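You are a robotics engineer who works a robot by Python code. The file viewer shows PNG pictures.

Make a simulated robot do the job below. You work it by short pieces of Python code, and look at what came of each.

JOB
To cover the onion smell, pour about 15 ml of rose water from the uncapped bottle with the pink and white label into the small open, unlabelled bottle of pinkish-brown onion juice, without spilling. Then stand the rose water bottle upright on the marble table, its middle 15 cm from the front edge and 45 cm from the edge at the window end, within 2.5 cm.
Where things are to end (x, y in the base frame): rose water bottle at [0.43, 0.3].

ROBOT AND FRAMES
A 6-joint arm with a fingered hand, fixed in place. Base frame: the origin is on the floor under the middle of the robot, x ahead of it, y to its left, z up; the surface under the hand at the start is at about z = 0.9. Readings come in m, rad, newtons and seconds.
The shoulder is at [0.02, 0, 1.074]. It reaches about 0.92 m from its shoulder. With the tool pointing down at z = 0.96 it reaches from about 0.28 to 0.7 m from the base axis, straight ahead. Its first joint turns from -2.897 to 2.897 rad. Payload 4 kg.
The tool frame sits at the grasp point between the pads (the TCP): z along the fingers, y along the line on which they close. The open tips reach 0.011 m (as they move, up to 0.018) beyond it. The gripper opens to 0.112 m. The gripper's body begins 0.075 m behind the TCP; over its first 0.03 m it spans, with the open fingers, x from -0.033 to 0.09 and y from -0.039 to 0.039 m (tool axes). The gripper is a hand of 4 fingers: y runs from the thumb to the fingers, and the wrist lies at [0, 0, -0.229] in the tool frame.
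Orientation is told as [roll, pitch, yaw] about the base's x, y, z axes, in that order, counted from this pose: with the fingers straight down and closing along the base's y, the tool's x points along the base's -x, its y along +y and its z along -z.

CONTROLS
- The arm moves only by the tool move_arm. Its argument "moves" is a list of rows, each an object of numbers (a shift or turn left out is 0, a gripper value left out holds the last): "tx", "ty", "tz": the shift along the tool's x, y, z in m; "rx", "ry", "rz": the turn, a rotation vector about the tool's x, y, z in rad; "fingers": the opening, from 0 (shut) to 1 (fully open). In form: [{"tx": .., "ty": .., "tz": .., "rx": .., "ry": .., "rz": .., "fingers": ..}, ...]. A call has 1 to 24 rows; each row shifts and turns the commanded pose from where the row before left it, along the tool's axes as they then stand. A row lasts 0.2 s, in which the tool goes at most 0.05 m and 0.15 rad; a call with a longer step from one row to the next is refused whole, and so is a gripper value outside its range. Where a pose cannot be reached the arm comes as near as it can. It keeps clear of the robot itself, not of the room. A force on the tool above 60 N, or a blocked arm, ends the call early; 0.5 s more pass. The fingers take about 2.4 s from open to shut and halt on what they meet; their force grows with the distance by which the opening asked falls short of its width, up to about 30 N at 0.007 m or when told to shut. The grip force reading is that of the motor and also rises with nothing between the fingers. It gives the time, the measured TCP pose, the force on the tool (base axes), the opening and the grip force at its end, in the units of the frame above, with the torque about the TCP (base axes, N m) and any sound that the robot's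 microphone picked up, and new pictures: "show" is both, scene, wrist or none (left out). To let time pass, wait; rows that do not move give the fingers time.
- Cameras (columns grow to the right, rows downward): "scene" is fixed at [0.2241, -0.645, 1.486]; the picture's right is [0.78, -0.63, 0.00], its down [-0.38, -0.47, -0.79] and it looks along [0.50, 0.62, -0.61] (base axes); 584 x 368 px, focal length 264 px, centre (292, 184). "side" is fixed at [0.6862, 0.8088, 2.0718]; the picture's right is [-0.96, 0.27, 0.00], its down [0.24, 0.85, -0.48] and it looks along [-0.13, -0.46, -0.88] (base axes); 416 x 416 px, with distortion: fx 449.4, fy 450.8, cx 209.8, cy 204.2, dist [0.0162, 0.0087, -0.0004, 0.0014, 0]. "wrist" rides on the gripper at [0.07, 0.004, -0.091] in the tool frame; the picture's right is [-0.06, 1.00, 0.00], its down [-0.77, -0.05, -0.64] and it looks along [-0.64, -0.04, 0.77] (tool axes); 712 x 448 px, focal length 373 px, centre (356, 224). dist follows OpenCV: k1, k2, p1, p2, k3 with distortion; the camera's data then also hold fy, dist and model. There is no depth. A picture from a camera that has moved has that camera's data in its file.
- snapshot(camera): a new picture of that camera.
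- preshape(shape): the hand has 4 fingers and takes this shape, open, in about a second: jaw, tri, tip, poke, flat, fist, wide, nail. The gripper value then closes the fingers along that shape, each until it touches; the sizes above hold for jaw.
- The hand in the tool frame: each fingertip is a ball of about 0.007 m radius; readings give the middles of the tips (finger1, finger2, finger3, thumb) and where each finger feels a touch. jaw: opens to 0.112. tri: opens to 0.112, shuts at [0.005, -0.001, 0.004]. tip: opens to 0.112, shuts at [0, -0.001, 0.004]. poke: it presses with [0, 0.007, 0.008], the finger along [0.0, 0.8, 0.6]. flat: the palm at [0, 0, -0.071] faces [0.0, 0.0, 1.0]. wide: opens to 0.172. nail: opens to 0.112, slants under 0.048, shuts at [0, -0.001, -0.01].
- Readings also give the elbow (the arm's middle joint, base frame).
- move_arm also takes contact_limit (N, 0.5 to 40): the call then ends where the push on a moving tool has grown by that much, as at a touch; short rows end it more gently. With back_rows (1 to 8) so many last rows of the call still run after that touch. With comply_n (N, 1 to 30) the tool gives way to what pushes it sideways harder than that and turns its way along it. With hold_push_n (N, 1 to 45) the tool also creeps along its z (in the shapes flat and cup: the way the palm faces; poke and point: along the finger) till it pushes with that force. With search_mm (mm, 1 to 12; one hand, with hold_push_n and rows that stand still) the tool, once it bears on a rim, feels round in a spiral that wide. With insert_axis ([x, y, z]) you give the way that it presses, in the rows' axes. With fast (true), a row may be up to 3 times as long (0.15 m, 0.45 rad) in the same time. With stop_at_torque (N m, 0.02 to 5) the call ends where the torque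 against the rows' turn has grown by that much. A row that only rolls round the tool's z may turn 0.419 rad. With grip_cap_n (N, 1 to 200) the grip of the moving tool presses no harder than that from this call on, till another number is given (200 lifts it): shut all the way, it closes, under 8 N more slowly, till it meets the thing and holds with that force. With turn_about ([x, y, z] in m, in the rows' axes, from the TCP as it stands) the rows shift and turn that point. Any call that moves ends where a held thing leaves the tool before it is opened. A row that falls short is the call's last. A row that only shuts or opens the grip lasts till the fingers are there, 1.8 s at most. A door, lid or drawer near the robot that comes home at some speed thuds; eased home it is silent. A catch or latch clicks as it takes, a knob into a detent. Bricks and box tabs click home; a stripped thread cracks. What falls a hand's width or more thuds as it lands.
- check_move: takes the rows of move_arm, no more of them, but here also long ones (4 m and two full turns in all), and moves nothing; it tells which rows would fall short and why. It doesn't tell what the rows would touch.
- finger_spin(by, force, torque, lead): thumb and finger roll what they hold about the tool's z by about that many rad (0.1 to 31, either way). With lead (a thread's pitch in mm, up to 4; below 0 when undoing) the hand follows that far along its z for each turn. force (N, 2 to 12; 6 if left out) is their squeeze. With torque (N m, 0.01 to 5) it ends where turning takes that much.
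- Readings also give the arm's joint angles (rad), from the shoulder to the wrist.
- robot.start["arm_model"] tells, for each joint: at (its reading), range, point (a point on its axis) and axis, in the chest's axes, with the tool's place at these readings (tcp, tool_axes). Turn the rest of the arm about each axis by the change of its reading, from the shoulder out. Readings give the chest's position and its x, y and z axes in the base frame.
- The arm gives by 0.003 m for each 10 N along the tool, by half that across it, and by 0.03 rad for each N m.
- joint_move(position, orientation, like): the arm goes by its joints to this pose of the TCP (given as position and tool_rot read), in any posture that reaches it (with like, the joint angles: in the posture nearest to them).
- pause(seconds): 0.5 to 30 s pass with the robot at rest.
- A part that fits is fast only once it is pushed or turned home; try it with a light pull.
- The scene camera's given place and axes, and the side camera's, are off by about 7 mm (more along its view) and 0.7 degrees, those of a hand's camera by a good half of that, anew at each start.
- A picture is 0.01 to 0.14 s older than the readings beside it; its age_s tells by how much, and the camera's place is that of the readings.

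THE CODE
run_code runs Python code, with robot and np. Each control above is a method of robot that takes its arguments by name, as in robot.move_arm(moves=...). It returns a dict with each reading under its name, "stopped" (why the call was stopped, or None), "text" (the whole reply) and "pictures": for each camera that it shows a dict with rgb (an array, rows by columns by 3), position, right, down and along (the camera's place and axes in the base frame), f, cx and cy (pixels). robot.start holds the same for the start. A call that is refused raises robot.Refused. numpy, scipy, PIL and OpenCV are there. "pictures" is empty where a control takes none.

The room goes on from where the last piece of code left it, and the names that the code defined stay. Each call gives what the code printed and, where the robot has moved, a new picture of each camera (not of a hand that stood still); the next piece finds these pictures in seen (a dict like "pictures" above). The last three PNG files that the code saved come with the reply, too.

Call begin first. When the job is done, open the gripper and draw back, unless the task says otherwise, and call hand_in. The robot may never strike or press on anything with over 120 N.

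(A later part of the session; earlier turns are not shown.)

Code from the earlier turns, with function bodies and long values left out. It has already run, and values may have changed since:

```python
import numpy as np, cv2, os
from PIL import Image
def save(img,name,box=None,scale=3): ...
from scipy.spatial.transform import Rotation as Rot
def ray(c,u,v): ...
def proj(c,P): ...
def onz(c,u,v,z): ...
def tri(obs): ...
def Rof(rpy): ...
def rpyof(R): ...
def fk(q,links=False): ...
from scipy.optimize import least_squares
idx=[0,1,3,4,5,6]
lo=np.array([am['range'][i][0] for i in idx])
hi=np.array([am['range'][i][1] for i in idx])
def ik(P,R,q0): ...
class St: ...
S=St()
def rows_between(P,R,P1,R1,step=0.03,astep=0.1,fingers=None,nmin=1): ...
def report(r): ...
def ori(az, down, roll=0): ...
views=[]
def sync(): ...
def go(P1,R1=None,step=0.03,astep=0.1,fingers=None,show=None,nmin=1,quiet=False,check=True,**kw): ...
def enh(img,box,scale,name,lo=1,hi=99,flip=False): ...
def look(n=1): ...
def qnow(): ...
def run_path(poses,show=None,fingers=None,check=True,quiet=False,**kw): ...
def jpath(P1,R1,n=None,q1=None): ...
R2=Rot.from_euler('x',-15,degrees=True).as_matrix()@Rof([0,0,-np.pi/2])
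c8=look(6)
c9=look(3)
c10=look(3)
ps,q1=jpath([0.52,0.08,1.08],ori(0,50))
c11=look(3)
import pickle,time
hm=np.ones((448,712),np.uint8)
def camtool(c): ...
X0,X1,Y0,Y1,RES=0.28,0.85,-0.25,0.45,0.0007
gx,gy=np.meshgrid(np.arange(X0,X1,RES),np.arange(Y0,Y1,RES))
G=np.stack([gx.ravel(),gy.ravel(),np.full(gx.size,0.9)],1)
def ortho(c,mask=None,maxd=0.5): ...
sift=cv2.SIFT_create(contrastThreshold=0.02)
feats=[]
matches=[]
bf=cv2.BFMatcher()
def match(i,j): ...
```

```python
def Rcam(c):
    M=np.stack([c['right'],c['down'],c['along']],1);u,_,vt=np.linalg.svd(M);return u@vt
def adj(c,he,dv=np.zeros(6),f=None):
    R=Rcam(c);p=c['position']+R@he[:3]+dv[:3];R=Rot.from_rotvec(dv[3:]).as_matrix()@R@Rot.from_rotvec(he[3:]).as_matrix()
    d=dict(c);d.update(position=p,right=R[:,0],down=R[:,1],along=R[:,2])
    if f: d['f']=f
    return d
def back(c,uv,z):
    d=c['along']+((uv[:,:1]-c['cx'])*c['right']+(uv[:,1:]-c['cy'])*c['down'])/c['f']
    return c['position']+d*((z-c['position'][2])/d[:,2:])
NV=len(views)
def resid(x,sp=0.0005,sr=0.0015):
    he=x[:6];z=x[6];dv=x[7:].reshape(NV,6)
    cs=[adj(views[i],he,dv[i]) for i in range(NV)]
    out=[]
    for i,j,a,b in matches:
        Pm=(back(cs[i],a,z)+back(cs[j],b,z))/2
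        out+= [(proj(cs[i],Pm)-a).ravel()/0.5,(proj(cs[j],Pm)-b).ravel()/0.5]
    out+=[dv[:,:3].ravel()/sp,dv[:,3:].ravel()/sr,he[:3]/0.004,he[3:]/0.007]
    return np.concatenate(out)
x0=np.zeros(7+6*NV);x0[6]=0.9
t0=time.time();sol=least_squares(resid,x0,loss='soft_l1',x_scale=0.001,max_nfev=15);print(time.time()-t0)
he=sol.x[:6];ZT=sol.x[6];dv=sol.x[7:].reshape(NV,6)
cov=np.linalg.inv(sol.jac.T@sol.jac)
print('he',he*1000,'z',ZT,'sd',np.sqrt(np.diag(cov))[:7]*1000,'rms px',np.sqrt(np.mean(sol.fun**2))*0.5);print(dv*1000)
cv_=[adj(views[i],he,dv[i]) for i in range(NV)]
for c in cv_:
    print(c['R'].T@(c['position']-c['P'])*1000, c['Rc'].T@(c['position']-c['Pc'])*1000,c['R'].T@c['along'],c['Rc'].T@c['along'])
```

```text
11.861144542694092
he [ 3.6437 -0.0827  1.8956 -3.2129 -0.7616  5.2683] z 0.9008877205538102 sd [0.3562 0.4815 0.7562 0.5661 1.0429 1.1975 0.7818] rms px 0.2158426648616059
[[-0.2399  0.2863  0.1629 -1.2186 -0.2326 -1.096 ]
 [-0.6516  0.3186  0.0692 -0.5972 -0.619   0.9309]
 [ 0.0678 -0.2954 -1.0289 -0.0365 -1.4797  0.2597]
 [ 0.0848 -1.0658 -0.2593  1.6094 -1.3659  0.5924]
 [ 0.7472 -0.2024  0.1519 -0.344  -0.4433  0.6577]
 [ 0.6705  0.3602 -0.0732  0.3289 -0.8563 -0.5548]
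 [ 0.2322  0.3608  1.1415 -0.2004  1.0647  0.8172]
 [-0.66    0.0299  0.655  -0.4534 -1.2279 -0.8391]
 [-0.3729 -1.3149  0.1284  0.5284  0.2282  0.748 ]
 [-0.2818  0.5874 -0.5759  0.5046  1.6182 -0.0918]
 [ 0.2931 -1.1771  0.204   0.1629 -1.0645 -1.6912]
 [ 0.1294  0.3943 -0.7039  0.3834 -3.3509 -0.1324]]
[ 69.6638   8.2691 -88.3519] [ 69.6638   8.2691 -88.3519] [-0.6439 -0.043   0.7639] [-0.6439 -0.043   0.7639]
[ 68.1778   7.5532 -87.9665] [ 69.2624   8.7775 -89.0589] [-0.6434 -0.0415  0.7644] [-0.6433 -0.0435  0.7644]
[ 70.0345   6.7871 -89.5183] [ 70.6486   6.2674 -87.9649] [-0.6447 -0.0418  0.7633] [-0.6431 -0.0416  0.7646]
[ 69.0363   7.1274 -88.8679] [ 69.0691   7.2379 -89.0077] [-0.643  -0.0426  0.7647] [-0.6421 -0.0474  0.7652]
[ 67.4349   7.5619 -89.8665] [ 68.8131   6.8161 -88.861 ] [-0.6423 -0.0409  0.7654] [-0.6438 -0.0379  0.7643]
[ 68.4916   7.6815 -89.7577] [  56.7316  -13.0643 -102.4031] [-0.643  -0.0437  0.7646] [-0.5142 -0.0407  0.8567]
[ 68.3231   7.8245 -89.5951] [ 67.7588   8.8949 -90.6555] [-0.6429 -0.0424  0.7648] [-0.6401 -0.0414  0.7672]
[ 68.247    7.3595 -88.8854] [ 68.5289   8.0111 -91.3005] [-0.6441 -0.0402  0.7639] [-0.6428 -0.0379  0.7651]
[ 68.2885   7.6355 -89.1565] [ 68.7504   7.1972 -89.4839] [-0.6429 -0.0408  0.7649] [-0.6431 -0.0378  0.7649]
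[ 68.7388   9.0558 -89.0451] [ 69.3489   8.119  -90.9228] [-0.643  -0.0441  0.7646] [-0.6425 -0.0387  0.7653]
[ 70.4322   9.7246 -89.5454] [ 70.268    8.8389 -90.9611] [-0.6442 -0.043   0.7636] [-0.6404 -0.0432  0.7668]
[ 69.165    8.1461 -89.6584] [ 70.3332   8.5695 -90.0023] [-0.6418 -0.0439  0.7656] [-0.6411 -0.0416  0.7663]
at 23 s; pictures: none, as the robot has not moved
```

```python
from scipy.ndimage import map_coordinates,gaussian_filter
from scipy.optimize import minimize
def circ(c3,r,n=90,R=np.eye(3)):
    a=np.linspace(0,2*np.pi,n,endpoint=False)
    return np.array(c3)+np.c_[r*np.cos(a),r*np.sin(a),0*a]@R.T
def samp(im,uv): return map_coordinates(im,[uv[:,1],uv[:,0]],order=1,mode='nearest')
def imf(c): return c.get('rgbf',c['rgb'].astype(float))
def pinkmap(c):
    a=imf(c);return gaussian_filter((a[...,0]-a[...,1])/(a.sum(2)/3+10),0.7)
# ring: maximise pinkness on centre circle
use=[0,1,2,3,4,5,7,11];pm={i:pinkmap(cv_[i]) for i in range(NV)}
def cost(x):
    x=x/1000;return -sum(samp(gaussian_filter(pm[i],sg) if sg else pm[i],proj(cv_[i],circ(x[:3],x[3]))).mean() for i in use)
x=np.array([535,76,1010,13.])
for sg in (3,0):
    pm={i:gaussian_filter(pinkmap(cv_[i]),sg+0.3) for i in use};sg=0
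    x=minimize(cost,x,method='Powell').x;print(x)
ring=x/1000
def overlay(c,curves,box,scale,name,gain=None,col=(0,255,0)):
    a=imf(c)[box[1]:box[3],box[0]:box[2]]
    if gain is not None:
        l,h=np.percentile(a,gain);a=np.clip((a-l)/(h-l),0,1)*255
    im=cv2.resize(a.astype(np.uint8),None,fx=scale,fy=scale,interpolation=cv2.INTER_CUBIC)
    for cu in curves:
        for u,v in proj(c,cu):
            cv2.circle(im,(int(round((u-box[0]+.5)*scale-.5)),int(round((v-box[1]+.5)*scale-.5))),1,col,-1)
    if name: Image.fromarray(im).save(name)
    return im
def around(c,P,h,w=None):
    u,v=proj(c,P)[0];w=w or h
    u=int(np.clip(u,w,712-w));v=int(np.clip(v,h,448-h));return (u-w,v-h,u+w,v+h)
ims=[overlay(cv_[i],[circ(ring[:3],ring[3],40)],around(cv_[i],ring[:3],45),4,None) for i in [1,2,3,4,5,6,7,11]]
Image.fromarray(np.vstack([np.hstack(ims[:4]),np.hstack(ims[4:])])).save('a.png')
print('onion rim',tri([(cv_[10],654/2,472/2),(cv_[9],687/2,372/2),(cv_[4],457/2,338/2),(cv_[1],787/2,436/2)]))
print('onion surf',tri([(cv_[8],688/2,405/2),(cv_[5],208/2,213/2),(cv_[4],506/2,230/2),(cv_[1],774/2,326/2)]))
```

```text
[ 539.5509   83.1679 1008.7851   12.377 ]
[ 539.5479   83.2479 1008.8273   12.6378]
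onion rim (array([0.4056, 0.1313, 1.0134]), [0.0002, 0.0003, 0.0002, 0.0005])
onion surf (array([0.4051, 0.132 , 0.9503]), [0.0005, 0.0003, 0.0007, 0.0004])
at 23 s; pictures: a.png
```

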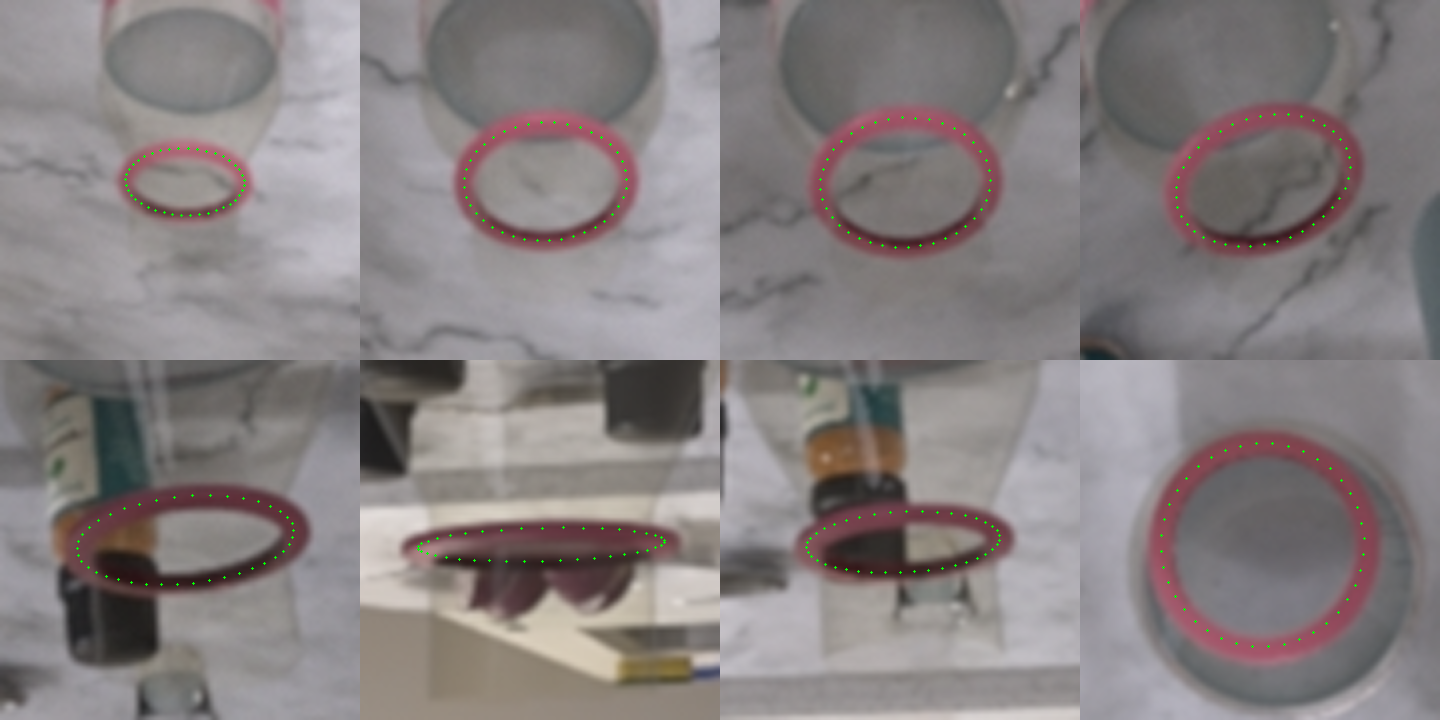

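```python
RB=np.array([ring[0],ring[1]]);OB=np.array([0.4054,0.1316])
def rect(c,xy,z0,z1,half,name=None,pp=10,gain=(1,99)):
    d=np.r_[xy,0]-np.r_[c['position'][:2],0];d/=np.linalg.norm(d);e=np.cross(d,[0,0,1])
    a,z=np.meshgrid(np.arange(-half,half,1/pp)/1000,np.arange(z1,z0,-1/pp)/1000)
    Pw=np.r_[xy,0]+a[...,None]*e+z[...,None]*np.array([0,0,1])
    uv=proj(c,Pw.reshape(-1,3)).astype(np.float32)
    im=cv2.remap(imf(c).astype(np.float32),uv[:,0].reshape(a.shape),uv[:,1].reshape(a.shape),cv2.INTER_CUBIC)
    l,h=np.percentile(im,gain);im=(np.clip((im-l)/(h-l),0,1)*255).astype(np.uint8)
    for zz in range(int(z0),int(z1),5):
        y=int((z1-zz)*pp);cv2.putText(im,str(zz),(0,y+4),0,0.4,(255,255,0),1)
        for xx in range(-20,25,5): cv2.circle(im,(int((xx+half)*pp),y),1,(0,255,0) if xx else (255,0,0),-1)
    if name: Image.fromarray(im).save(name)
    return im
Image.fromarray(np.hstack([rect(cv_[6],RB,890,1035,30,pp=9),rect(cv_[7],RB,890,1035,30,pp=9)])).save('a.png')
Image.fromarray(np.hstack([rect(cv_[8],OB,890,1035,30,pp=9),rect(cv_[5],OB,890,1035,30,pp=9)])).save('b.png')
```

```text
at 23 s; pictures: a.png, b.png
```

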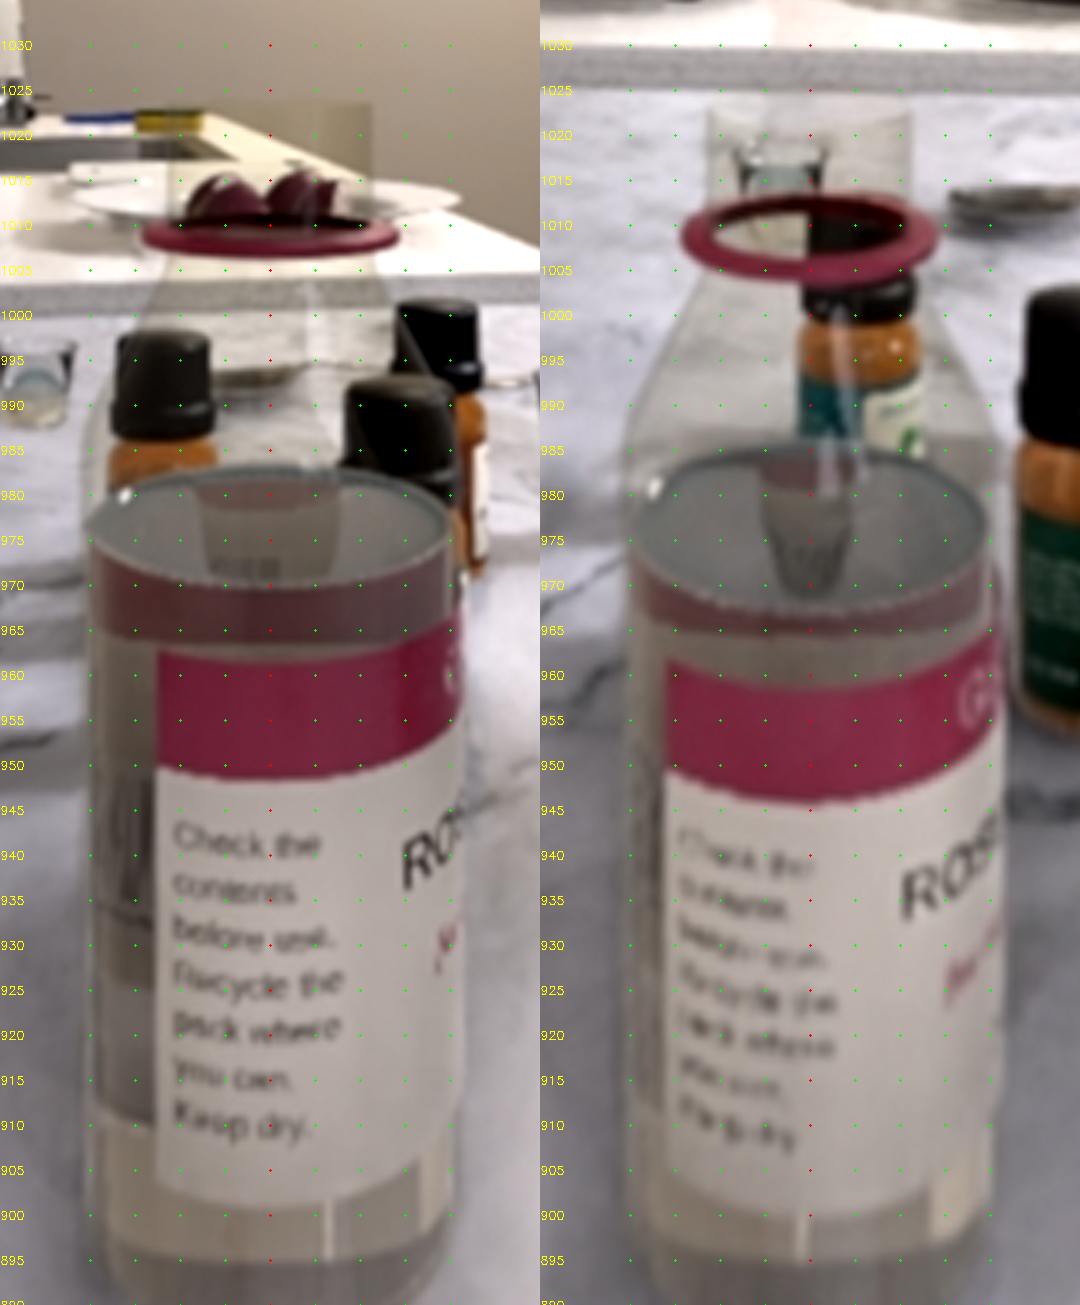

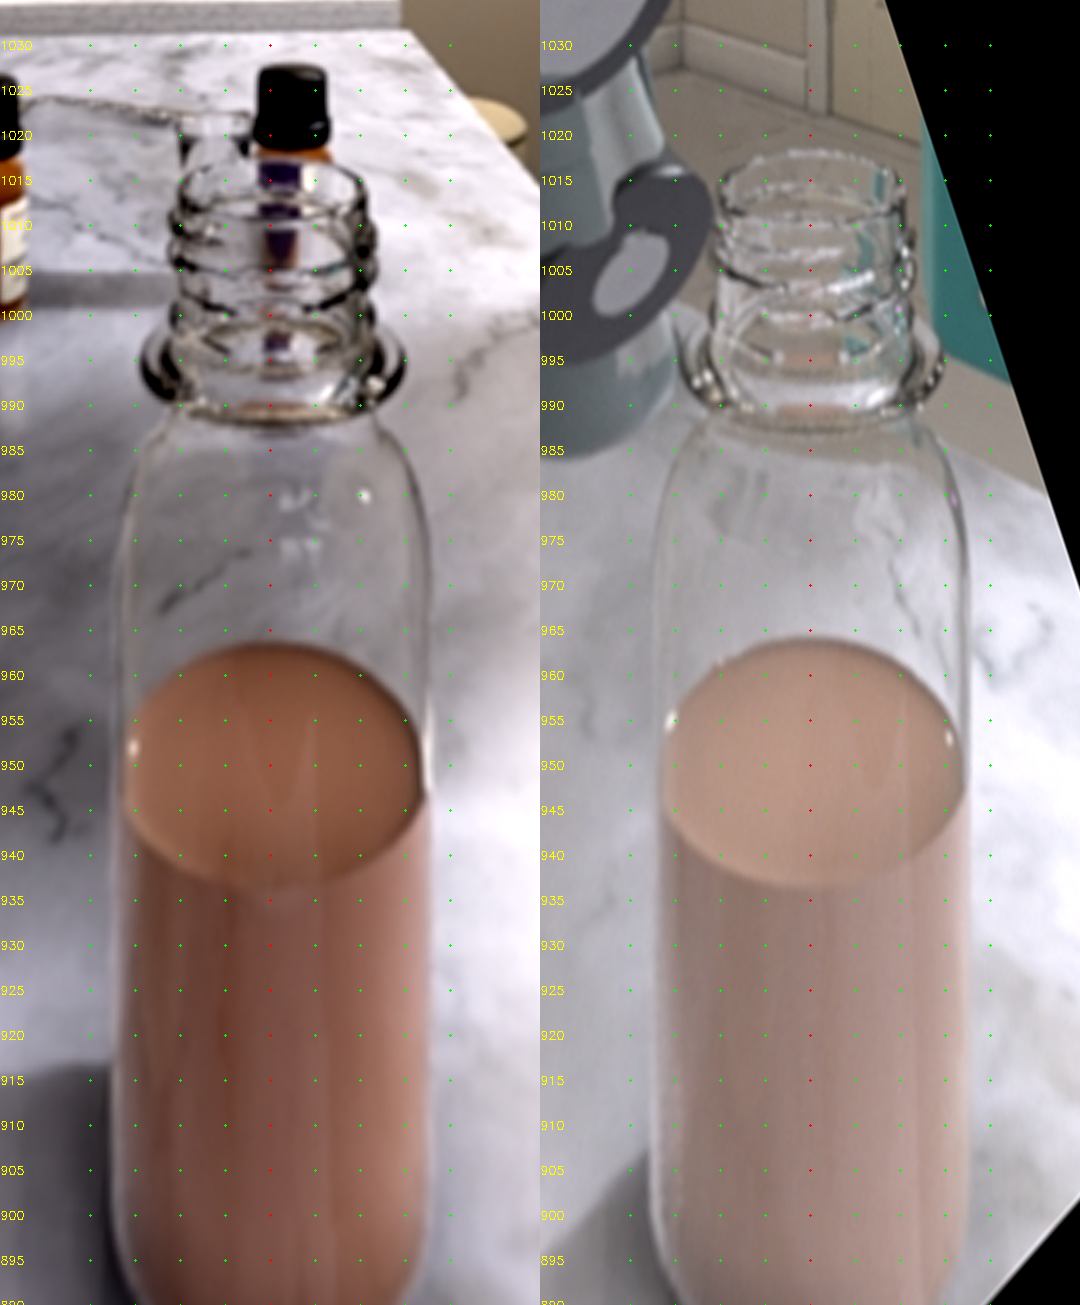

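```python
# rose inner profile (height above the table, mm)
ph=np.array([1,3,82,86,90,95,100,105,108,122.6]);pr=np.array([17,20.1,20.1,19.4,17.8,15.3,13.0,11.0,10.4,10.4])
hs=np.arange(1,122.6,0.1);rs=np.interp(hs,ph,pr)
def vol_upright(h): return (np.pi*rs[hs<h]**2).sum()*0.1/1000
def vol_hold(th,head=0.):
    t=np.radians(th)  # height = h cos t - u sin t ; lip u=+r
    H=122.6*np.cos(t)-10.4*np.sin(t)+head
    u=np.clip(((hs*np.cos(t)-H)/np.sin(t))/rs,-1,1)
    return (rs**2*(np.arccos(u)-u*np.sqrt(1-u*u))).sum()*0.1/1000
V0=vol_upright(75.7);print('V0',V0,'cap',vol_upright(123))
for th in range(56,90,2): print(th,[round(V0-vol_hold(th,h),1) for h in (0,1,2,3)])
# onion surface fit using colour edges
def orange(c):
    a=imf(c);return gaussian_filter((a[...,0]-a[...,2])/(a.sum(2)/3+10),0.5)
def edgefit(cs,x0,maps,fix=None):
    def cost(x):
        tot=0
        for c,m in zip(cs,maps):
            C=x[:3]/1000;r=x[3]/1000
            pin=circ(C,r-0.0005);pout=circ(C,r+0.0005)
            far=((pin-C)[:,:2]@(C[:2]-c['position'][:2]))>-0.1*r*np.linalg.norm(C[:2]-c['position'][:2])
            d=samp(m,proj(c,pin))-samp(m,proj(c,pout))
            tot-=d[far].mean()+0.5*d[~far].mean()
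        return tot
    return minimize(cost,x0,method='Nelder-Mead',options=dict(initial_simplex=np.vstack([x0,x0+np.eye(4)*0.7]),xatol=0.01,fatol=1e-7)).x
cs=[cv_[i] for i in (1,4,5,8)]
osurf=edgefit(cs,np.array([405.4,131.6,950.5,16.5]),[orange(c) for c in cs]);print(osurf)
ims=[overlay(cv_[i],[circ(osurf[:3]/1000,osurf[3]/1000,40)],around(cv_[i],osurf[:3]/1000,55),4,None) for i in (1,4,5,8)]
ims2=[overlay(cv_[i],[circ([*OB,1.014],0.0103,30)],around(cv_[i],[*OB,1.014],44),5,None) for i in (4,8,9,10)]
Image.fromarray(np.vstack([np.hstack(ims),np.hstack(ims2)])).save('a.png')
```

```text
V0 94.42242443467822 cap 127.48757658462718
56 [np.float64(-25.8), np.float64(-26.9), np.float64(-27.9), np.float64(-28.8)]
58 [np.float64(-24.5), np.float64(-25.7), np.float64(-26.9), np.float64(-28.0)]
60 [np.float64(-23.0), np.float64(-24.4), np.float64(-25.7), np.float64(-26.9)]
62 [np.float64(-21.3), np.float64(-22.8), np.float64(-24.2), np.float64(-25.6)]
64 [np.float64(-19.2), np.float64(-20.9), np.float64(-22.5), np.float64(-24.0)]
66 [np.float64(-16.8), np.float64(-18.7), np.float64(-20.5), np.float64(-22.1)]
68 [np.float64(-13.9), np.float64(-16.0), np.float64(-18.0), np.float64(-19.9)]
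70 [np.float64(-10.4), np.float64(-12.7), np.float64(-15.0), np.float64(-17.1)]
72 [np.float64(-6.0), np.float64(-8.7), np.float64(-11.2), np.float64(-13.7)]
74 [np.float64(-0.6), np.float64(-3.6), np.float64(-6.6), np.float64(-9.4)]
76 [np.float64(6.5), np.float64(3.0), np.float64(-0.5), np.float64(-3.8)]
78 [np.float64(15.2), np.float64(11.3), np.float64(7.5), np.float64(3.7)]
80 [np.float64(24.8), np.float64(20.7), np.float64(16.6), np.float64(12.6)]
82 [np.float64(34.7), np.float64(30.6), np.float64(26.4), np.float64(22.2)]
84 [np.float64(44.7), np.float64(40.6), np.float64(36.5), np.float64(32.3)]
86 [np.float64(54.6), np.float64(50.6), np.float64(46.5), np.float64(42.3)]
88 [np.float64(64.1), np.float64(60.3), np.float64(56.3), np.float64(52.3)]
[405.3068 131.6905 951.7611  16.4584]
at 23 s; pictures: a.png
```

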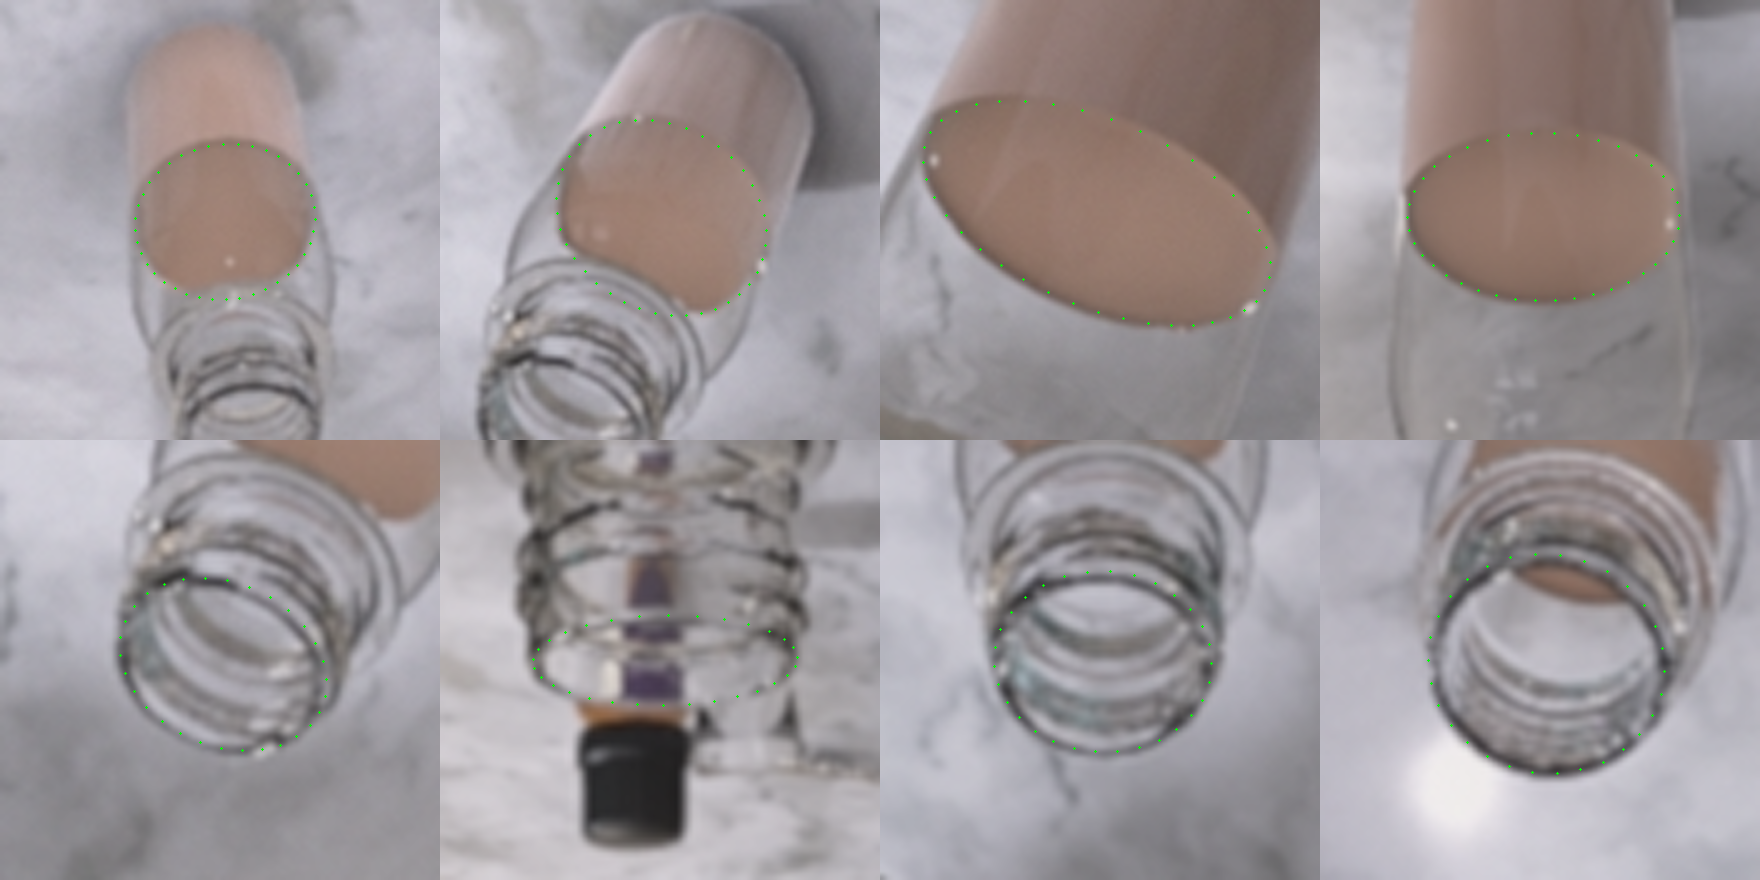

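```python
OB=np.array([0.4053,0.1316]);ZR=1.0142;LEV0=0.9517;ZLIP=1.0233
CT=np.mean([c['R'].T@(c['position']-c['P']) for c in cv_],0)
CR=Rot.from_matrix([c['R'].T@Rcam(c) for c in cv_]).mean().as_matrix();print(CT,CR)
def camat(P,R):
    M=R@CR;return dict(position=P+R@CT,right=M[:,0],down=M[:,1],along=M[:,2],f=373.4,cx=356.,cy=224.)
def pourpose(al,phi,paz,th,d=0.058,back=0.003,g=0.006):
    Rg=ori(paz-phi,al);e=np.array([np.cos(np.radians(paz)),np.sin(np.radians(paz)),0])
    T=Rot.from_rotvec(np.cross([0,0,1],e)*np.radians(th)).as_matrix()
    lip=np.r_[OB,ZR+g]-back*e
    return lip-T@(np.array([0,0,d])+0.0113*e),T@Rg
def margin(q): return np.minimum(q[idx]-lo,hi-q[idx]).min()
def manip(q):
    P,R=fk(q);J=[]
    for i in idx:
        q2=q.copy();q2[i]+=1e-4;p,r=fk(q2);J.append(np.r_[(p-P)/0.3,Rot.from_matrix(r@R.T).as_rotvec()]/1e-4)
    return np.linalg.svd(np.array(J),compute_uv=False)[-1]
t0=time.time()
print('grasp')
for al in (20,25,30,35):
    for az in (10,15,20):
        q,e=ik(np.r_[RB,0.964],ori(az,al),[0,0.6,0,2.4,-0.3,-0.8,1.2]);print(al,az,q,round(e,4),round(margin(q),2),round(manip(q),3))
for al in (25,35):
  for phi in (-90,-70,-50,-30,30,50,70,90):
    P,R=pourpose(al,phi,0,78);c=camat(P,R)
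    print(al,phi,'rim',proj(c,[*OB,ZR])[0].round(),'lev0',proj(c,[*OB,LEV0])[0].round(),'lev1',proj(c,[*OB,LEV0+0.0175])[0].round(),'cam z',round(c['position'][2],3),'tool down',round(np.degrees(np.arcsin(-R[2,2]))))
print(time.time()-t0)
```

```text
[ 0.0688  0.0079 -0.0892] [[-0.0682 -0.7626 -0.6433]
 [ 0.9977 -0.0535 -0.0423]
 [-0.0021 -0.6446  0.7645]]
grasp
20 10 [-0.0776  0.7191  0.      2.4581 -0.2867 -1.2433  1.2654] 0.0 0.11 0.029
20 15 [ 0.1372  0.8512  0.      2.4783 -1.1255 -1.1543  0.3378] 0.0 0.09 0.041
20 20 [ 0.2008  0.8723  0.      2.465  -1.22   -1.0206  0.1989] 0.0 0.1 0.083
25 10 [-0.1262  0.6544  0.      2.4353 -0.0932 -1.0803  1.4681] 0.0 0.13 0.09
25 15 [ 0.032   0.688   0.      2.4346 -0.5389 -1.0339  0.969 ] 0.0 0.13 0.1
25 20 [ 0.1329  0.7271  0.      2.4254 -0.7931 -0.9402  0.6664] 0.0 0.14 0.127
30 10 [-0.1369  0.6051  0.      2.4049 -0.0535 -0.9146  1.5096] 0.0 0.16 0.149
30 15 [-0.0202  0.6186  0.      2.4009 -0.3333 -0.8847  1.1865] 0.0 0.16 0.158
30 20 [ 0.075   0.6424  0.      2.3896 -0.5485 -0.8182  0.9293] 0.0 0.18 0.178
35 10 [-0.142   0.5647  0.      2.3662 -0.0364 -0.7487  1.5274] 0.0 0.2 0.208
35 15 [-0.0497  0.5719  0.      2.3616 -0.2331 -0.7276  1.2914] 0.0 0.2 0.215
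35 20 [ 0.0327  0.5871  0.      2.3499 -0.403  -0.6787  1.083 ] 0.0 0.22 0.23
25 -90 rim [425.  27.] lev0 [759.  66.] lev1 [675.  57.] cam z 1.032 tool down 5
25 -70 rim [414.   2.] lev0 [674. -25.] lev1 [614. -19.] cam z 1.05 tool down 23
25 -50 rim [393. -17.] lev0 [576. -83.] lev1 [536. -69.] cam z 1.067 tool down 41
25 -30 rim [364. -30.] lev0 [ 475. -113.] lev1 [452. -96.] cam z 1.08 tool down 59
25 30 rim [263. -21.] lev0 [180. -87.] lev1 [196. -73.] cam z 1.088 tool down 59
25 50 rim [234.  -4.] lev0 [ 87. -41.] lev1 [117. -33.] cam z 1.078 tool down 41
25 70 rim [212.  18.] lev0 [-0. 28.] lev1 [47. 26.] cam z 1.065 tool down 23
25 90 rim [201.  44.] lev0 [-74. 123.] lev1 [ -8. 104.] cam z 1.048 tool down 5
35 -90 rim [432.  82.] lev0 [778. 104.] lev1 [693.  98.] cam z 1.034 tool down 7
35 -70 rim [421.  47.] lev0 [706. -19.] lev1 [639.  -3.] cam z 1.046 tool down 23
35 -50 rim [398.  19.] lev0 [ 606. -104.] lev1 [560. -77.] cam z 1.057 tool down 39
35 -30 rim [366.   1.] lev0 [ 493. -154.] lev1 [ 466. -121.] cam z 1.066 tool down 54
35 30 rim [255.   9.] lev0 [ 150. -121.] lev1 [172. -94.] cam z 1.074 tool down 54
35 50 rim [224.  32.] lev0 [ 50. -55.] lev1 [ 87. -36.] cam z 1.069 tool down 39
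35 70 rim [203.  63.] lev0 [-33.  39.] lev1 [20. 44.] cam z 1.06 tool down 23
35 90 rim [193.  98.] lev0 [-89. 160.] lev1 [-23. 145.] cam z 1.049 tool down 7
0.6621429920196533
at 23 s; pictures: none, as the robot has not moved
```

```python
def bestik(P,R):
    out=[]
    for q0 in ([0,0.6,0,2.3,0,-0.8,1.5],[0.2,0.8,0,2.3,-1,0,1.5],[-0.9,0.8,0,2.3,1,0,1.5],[-0.9,0.8,0,2.3,1,0,-1.5],[0.2,0.8,0,2.3,-1,0,-1.5]):
        q,e=ik(P,R,q0);out.append((round(e,4),-margin(q),q))
    out.sort(key=lambda x:x[:2]);return out[0][2],out[0][0]
for al in (30,):
  for phi in (-90,-80,-70,70,90):
    for haz in (-60,-45,-30,-15,0,15,30,45,60,75,90,105):
        P,R=pourpose(al,phi,haz+phi,80);q,e=bestik(P,R)
        if e<0.001: print(al,phi,'haz',haz,'paz',haz+phi,'P',P,'q',q,'m',round(margin(q),2),'man',round(manip(q),3))
```

```text
30 -90 haz 60 paz -30 P [0.3515 0.1626 1.0213] q [ 0.4245  0.9164  0.      2.395  -1.4033  0.3939  1.1974] m 0.06 man 0.392
30 -80 haz -60 paz -140 P [0.4529 0.1715 1.0213] q [-1.066   0.7988  0.      2.3902  1.3378 -0.1398 -1.6224] m 0.13 man 0.341
30 -80 haz 45 paz -35 P [0.3544 0.1672 1.0213] q [ 0.4109  0.7821  0.      2.4884 -1.2879  0.2578  1.3021] m 0.08 man 0.382
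30 -80 haz 60 paz -20 P [0.347  0.1528 1.0213] q [ 0.3906  0.8103  0.      2.2716 -1.3299  0.5403  1.4305] m 0.14 man 0.393
30 -80 haz 75 paz -5 P [0.3435 0.137  1.0213] q [ 0.3455  0.8778  0.      2.039  -1.4579  0.7812  1.5873] m 0.01 man 0.324
30 -70 haz -60 paz -130 P [0.4452 0.1792 1.0213] q [-1.025   0.6432  0.      2.4892  1.1581 -0.314  -1.6951] m 0.08 man 0.282
30 -70 haz 30 paz -40 P [0.3577 0.1715 1.0213] q [ 0.3637  0.6406  0.      2.5422 -1.1725  0.1341  1.49  ] m 0.02 man 0.362
30 -70 haz 45 paz -25 P [0.349  0.1578 1.0213] q [ 0.3655  0.6748  0.      2.3495 -1.1964  0.4378  1.5383] m 0.22 man 0.411
30 -70 haz 60 paz -10 P [0.3442 0.1424 1.0213] q [ 0.3373  0.7384  0.      2.1428 -1.2789  0.7015  1.6088] m 0.19 man 0.369
30 -70 haz 75 paz 5 P [0.3435 0.1262 1.0213] q [ 0.2888  0.8292  0.      1.9156 -1.4452  0.9276  1.7413] m 0.02 man 0.273
30 70 haz -30 paz 40 P [0.3577 0.0917 1.0213] q [-0.973   0.7814  0.      2.0296  1.3505  0.8231  1.4764] m 0.12 man 0.324
30 70 haz -15 paz 55 P [0.3697 0.0807 1.0213] q [-1.0124  0.7044  0.      2.2451  1.2308  0.5782  1.5717] m 0.24 man 0.398
30 70 haz 0 paz 70 P [0.3841 0.0733 1.0213] q [-1.0277  0.654   0.      2.445   1.1776  0.296   1.6279] m 0.12 man 0.399
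30 70 haz 105 paz 175 P [0.4671 0.1262 1.0213] q [ 0.3658  0.6581  0.      2.3954 -1.1591 -0.1669 -1.4242] m 0.17 man 0.341
30 90 haz -30 paz 60 P [0.3743 0.0778 1.0213] q [-1.0672  0.9267  0.      2.2769  1.4336  0.5274  1.8452] m 0.03 man 0.385
30 90 haz -15 paz 75 P [0.3892 0.0716 1.0213] q [-1.0902  0.9214  0.      2.5046  1.3987  0.2596  2.0423] m 0.06 man 0.372
at 23 s; pictures: none, as the robot has not moved
```

```python
for f in (0.36,0.5,0.7):
    r=robot.move_arm(moves=[dict(fingers=f)]);S.last=r;print(f,r['grip_width'],r['fingertips'])
print(r['text'])
c12=look(2)
print('green cap',tri([(cv_[2],424/2,325/2),(cv_[3],497/2,470/2),(cv_[4],799/2,558/2)]))
print('orange cap',tri([(cv_[2],122/2,257/2),(cv_[4],738/2,672/2)]))
print('purple cap',tri([(cv_[1],88/2,325/2),(cv_[3],98/2,445/2),(cv_[4],563/2,683/2)]))
```

```text
0.36 0.0413 [[0.0189, 0.0262, 0.0042], [0.0003, 0.0264, 0.0041], [-0.0186, 0.0267, 0.0033], [-0.0005, -0.0287, 0.0035]]
0.5 0.0547 [[0.0186, 0.0338, 0.0044], [-0.0002, 0.0341, 0.0037], [-0.0184, 0.0341, 0.0043], [-0.0005, -0.0347, 0.0034]]
0.7 0.0749 [[0.0184, 0.0455, 0.0033], [-0.0004, 0.0449, 0.0037], [-0.0184, 0.045, 0.0039], [0.0001, -0.0467, 0.0033]]
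time: 26.9
position: [0.5205, 0.0794, 1.0809]
tool_rot: [0.002, 0.699, 3.139]
wrist_force: [0.0, 0.5, 0.5]
mean force: [-0.25, -0.04, 0.0]
ft_torque: [0.02, 0.01, -0.02]
grip_width: 0.0749
grip_force: 0.1
shape: jaw
fingertips: [[0.0184, 0.0455, 0.0033], [-0.0004, 0.0449, 0.0037], [-0.0184, 0.045, 0.0039], [0.0001, -0.0467, 0.0033]]
joint angles: [-0.26, 0.23, 0.0, 2.131, 0.169, 0.096, 1.758]
elbow: [0.1429, 0.0335, 1.4443]
joints allow a turn about the tool's z of: [1.222, -4.712]
chest position: [0.0008, -0.0009, 1.074]
chest axes: [[1.0, 0.0, 0.0], [0.0, 1.0, 0.0], [0.0, 0.0, 1.0]]
green cap (array([ 0.4991, -0.0156,  0.9648]), [0.0002, 0.0004, 0.0002])
orange cap (array([ 0.4694, -0.1005,  0.9643]), [0.0003, 0.0003])
purple cap (array([ 0.3793, -0.1049,  0.9634]), [0.0008, 0.0004, 0.0004])
at 27 s; pictures: scene, wrist, side
```

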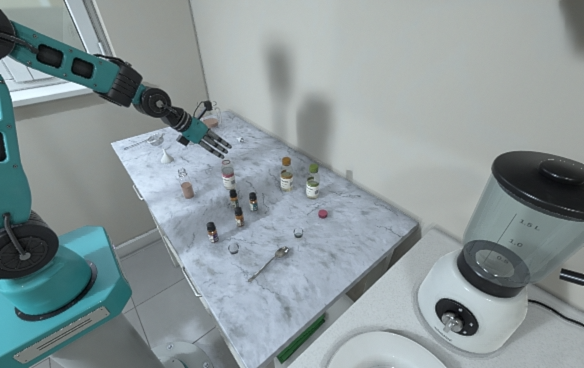

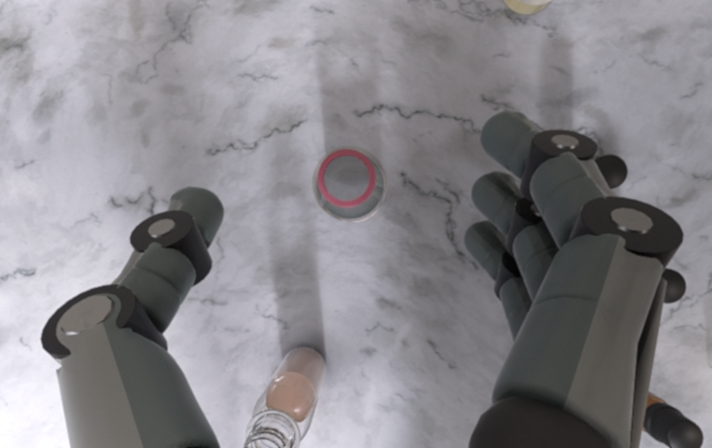

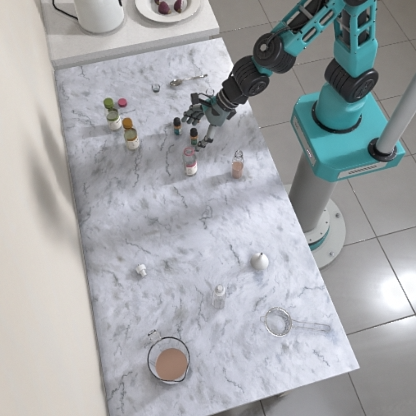

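```python
r=robot.move_arm(moves=[dict(fingers=0.365)]);S.last=r;c13=look(2);print(r['fingertips'])
ct=camat(np.zeros(3),np.eye(3))
def onx(u,v,x):
    o,d=ray(ct,u,v);return o+d*(x-o[0])/d[0]
im=overlay(dict(ct,rgb=c13['rgb']),[np.array(r['fingertips'])],(0,0,712,448),2,None)
for t in r['fingertips']:
    u,v=proj(ct,t)[0];dd=(np.array(t)-CT)@ct['along'];cv2.circle(im,(int(2*u),int(2*v)),int(2*373*0.007/dd),(0,255,0),1)
Image.fromarray(im).save('a.png')
r=robot.move_arm(moves=[dict(fingers=0.7)]);S.last=r
```

```text
[[0.0192, 0.0265, 0.0035], [-0.0001, 0.0258, 0.004], [-0.0194, 0.0264, 0.0035], [0.0001, -0.0282, 0.0027]]
at 30 s; pictures: scene, wrist, side, a.png
```

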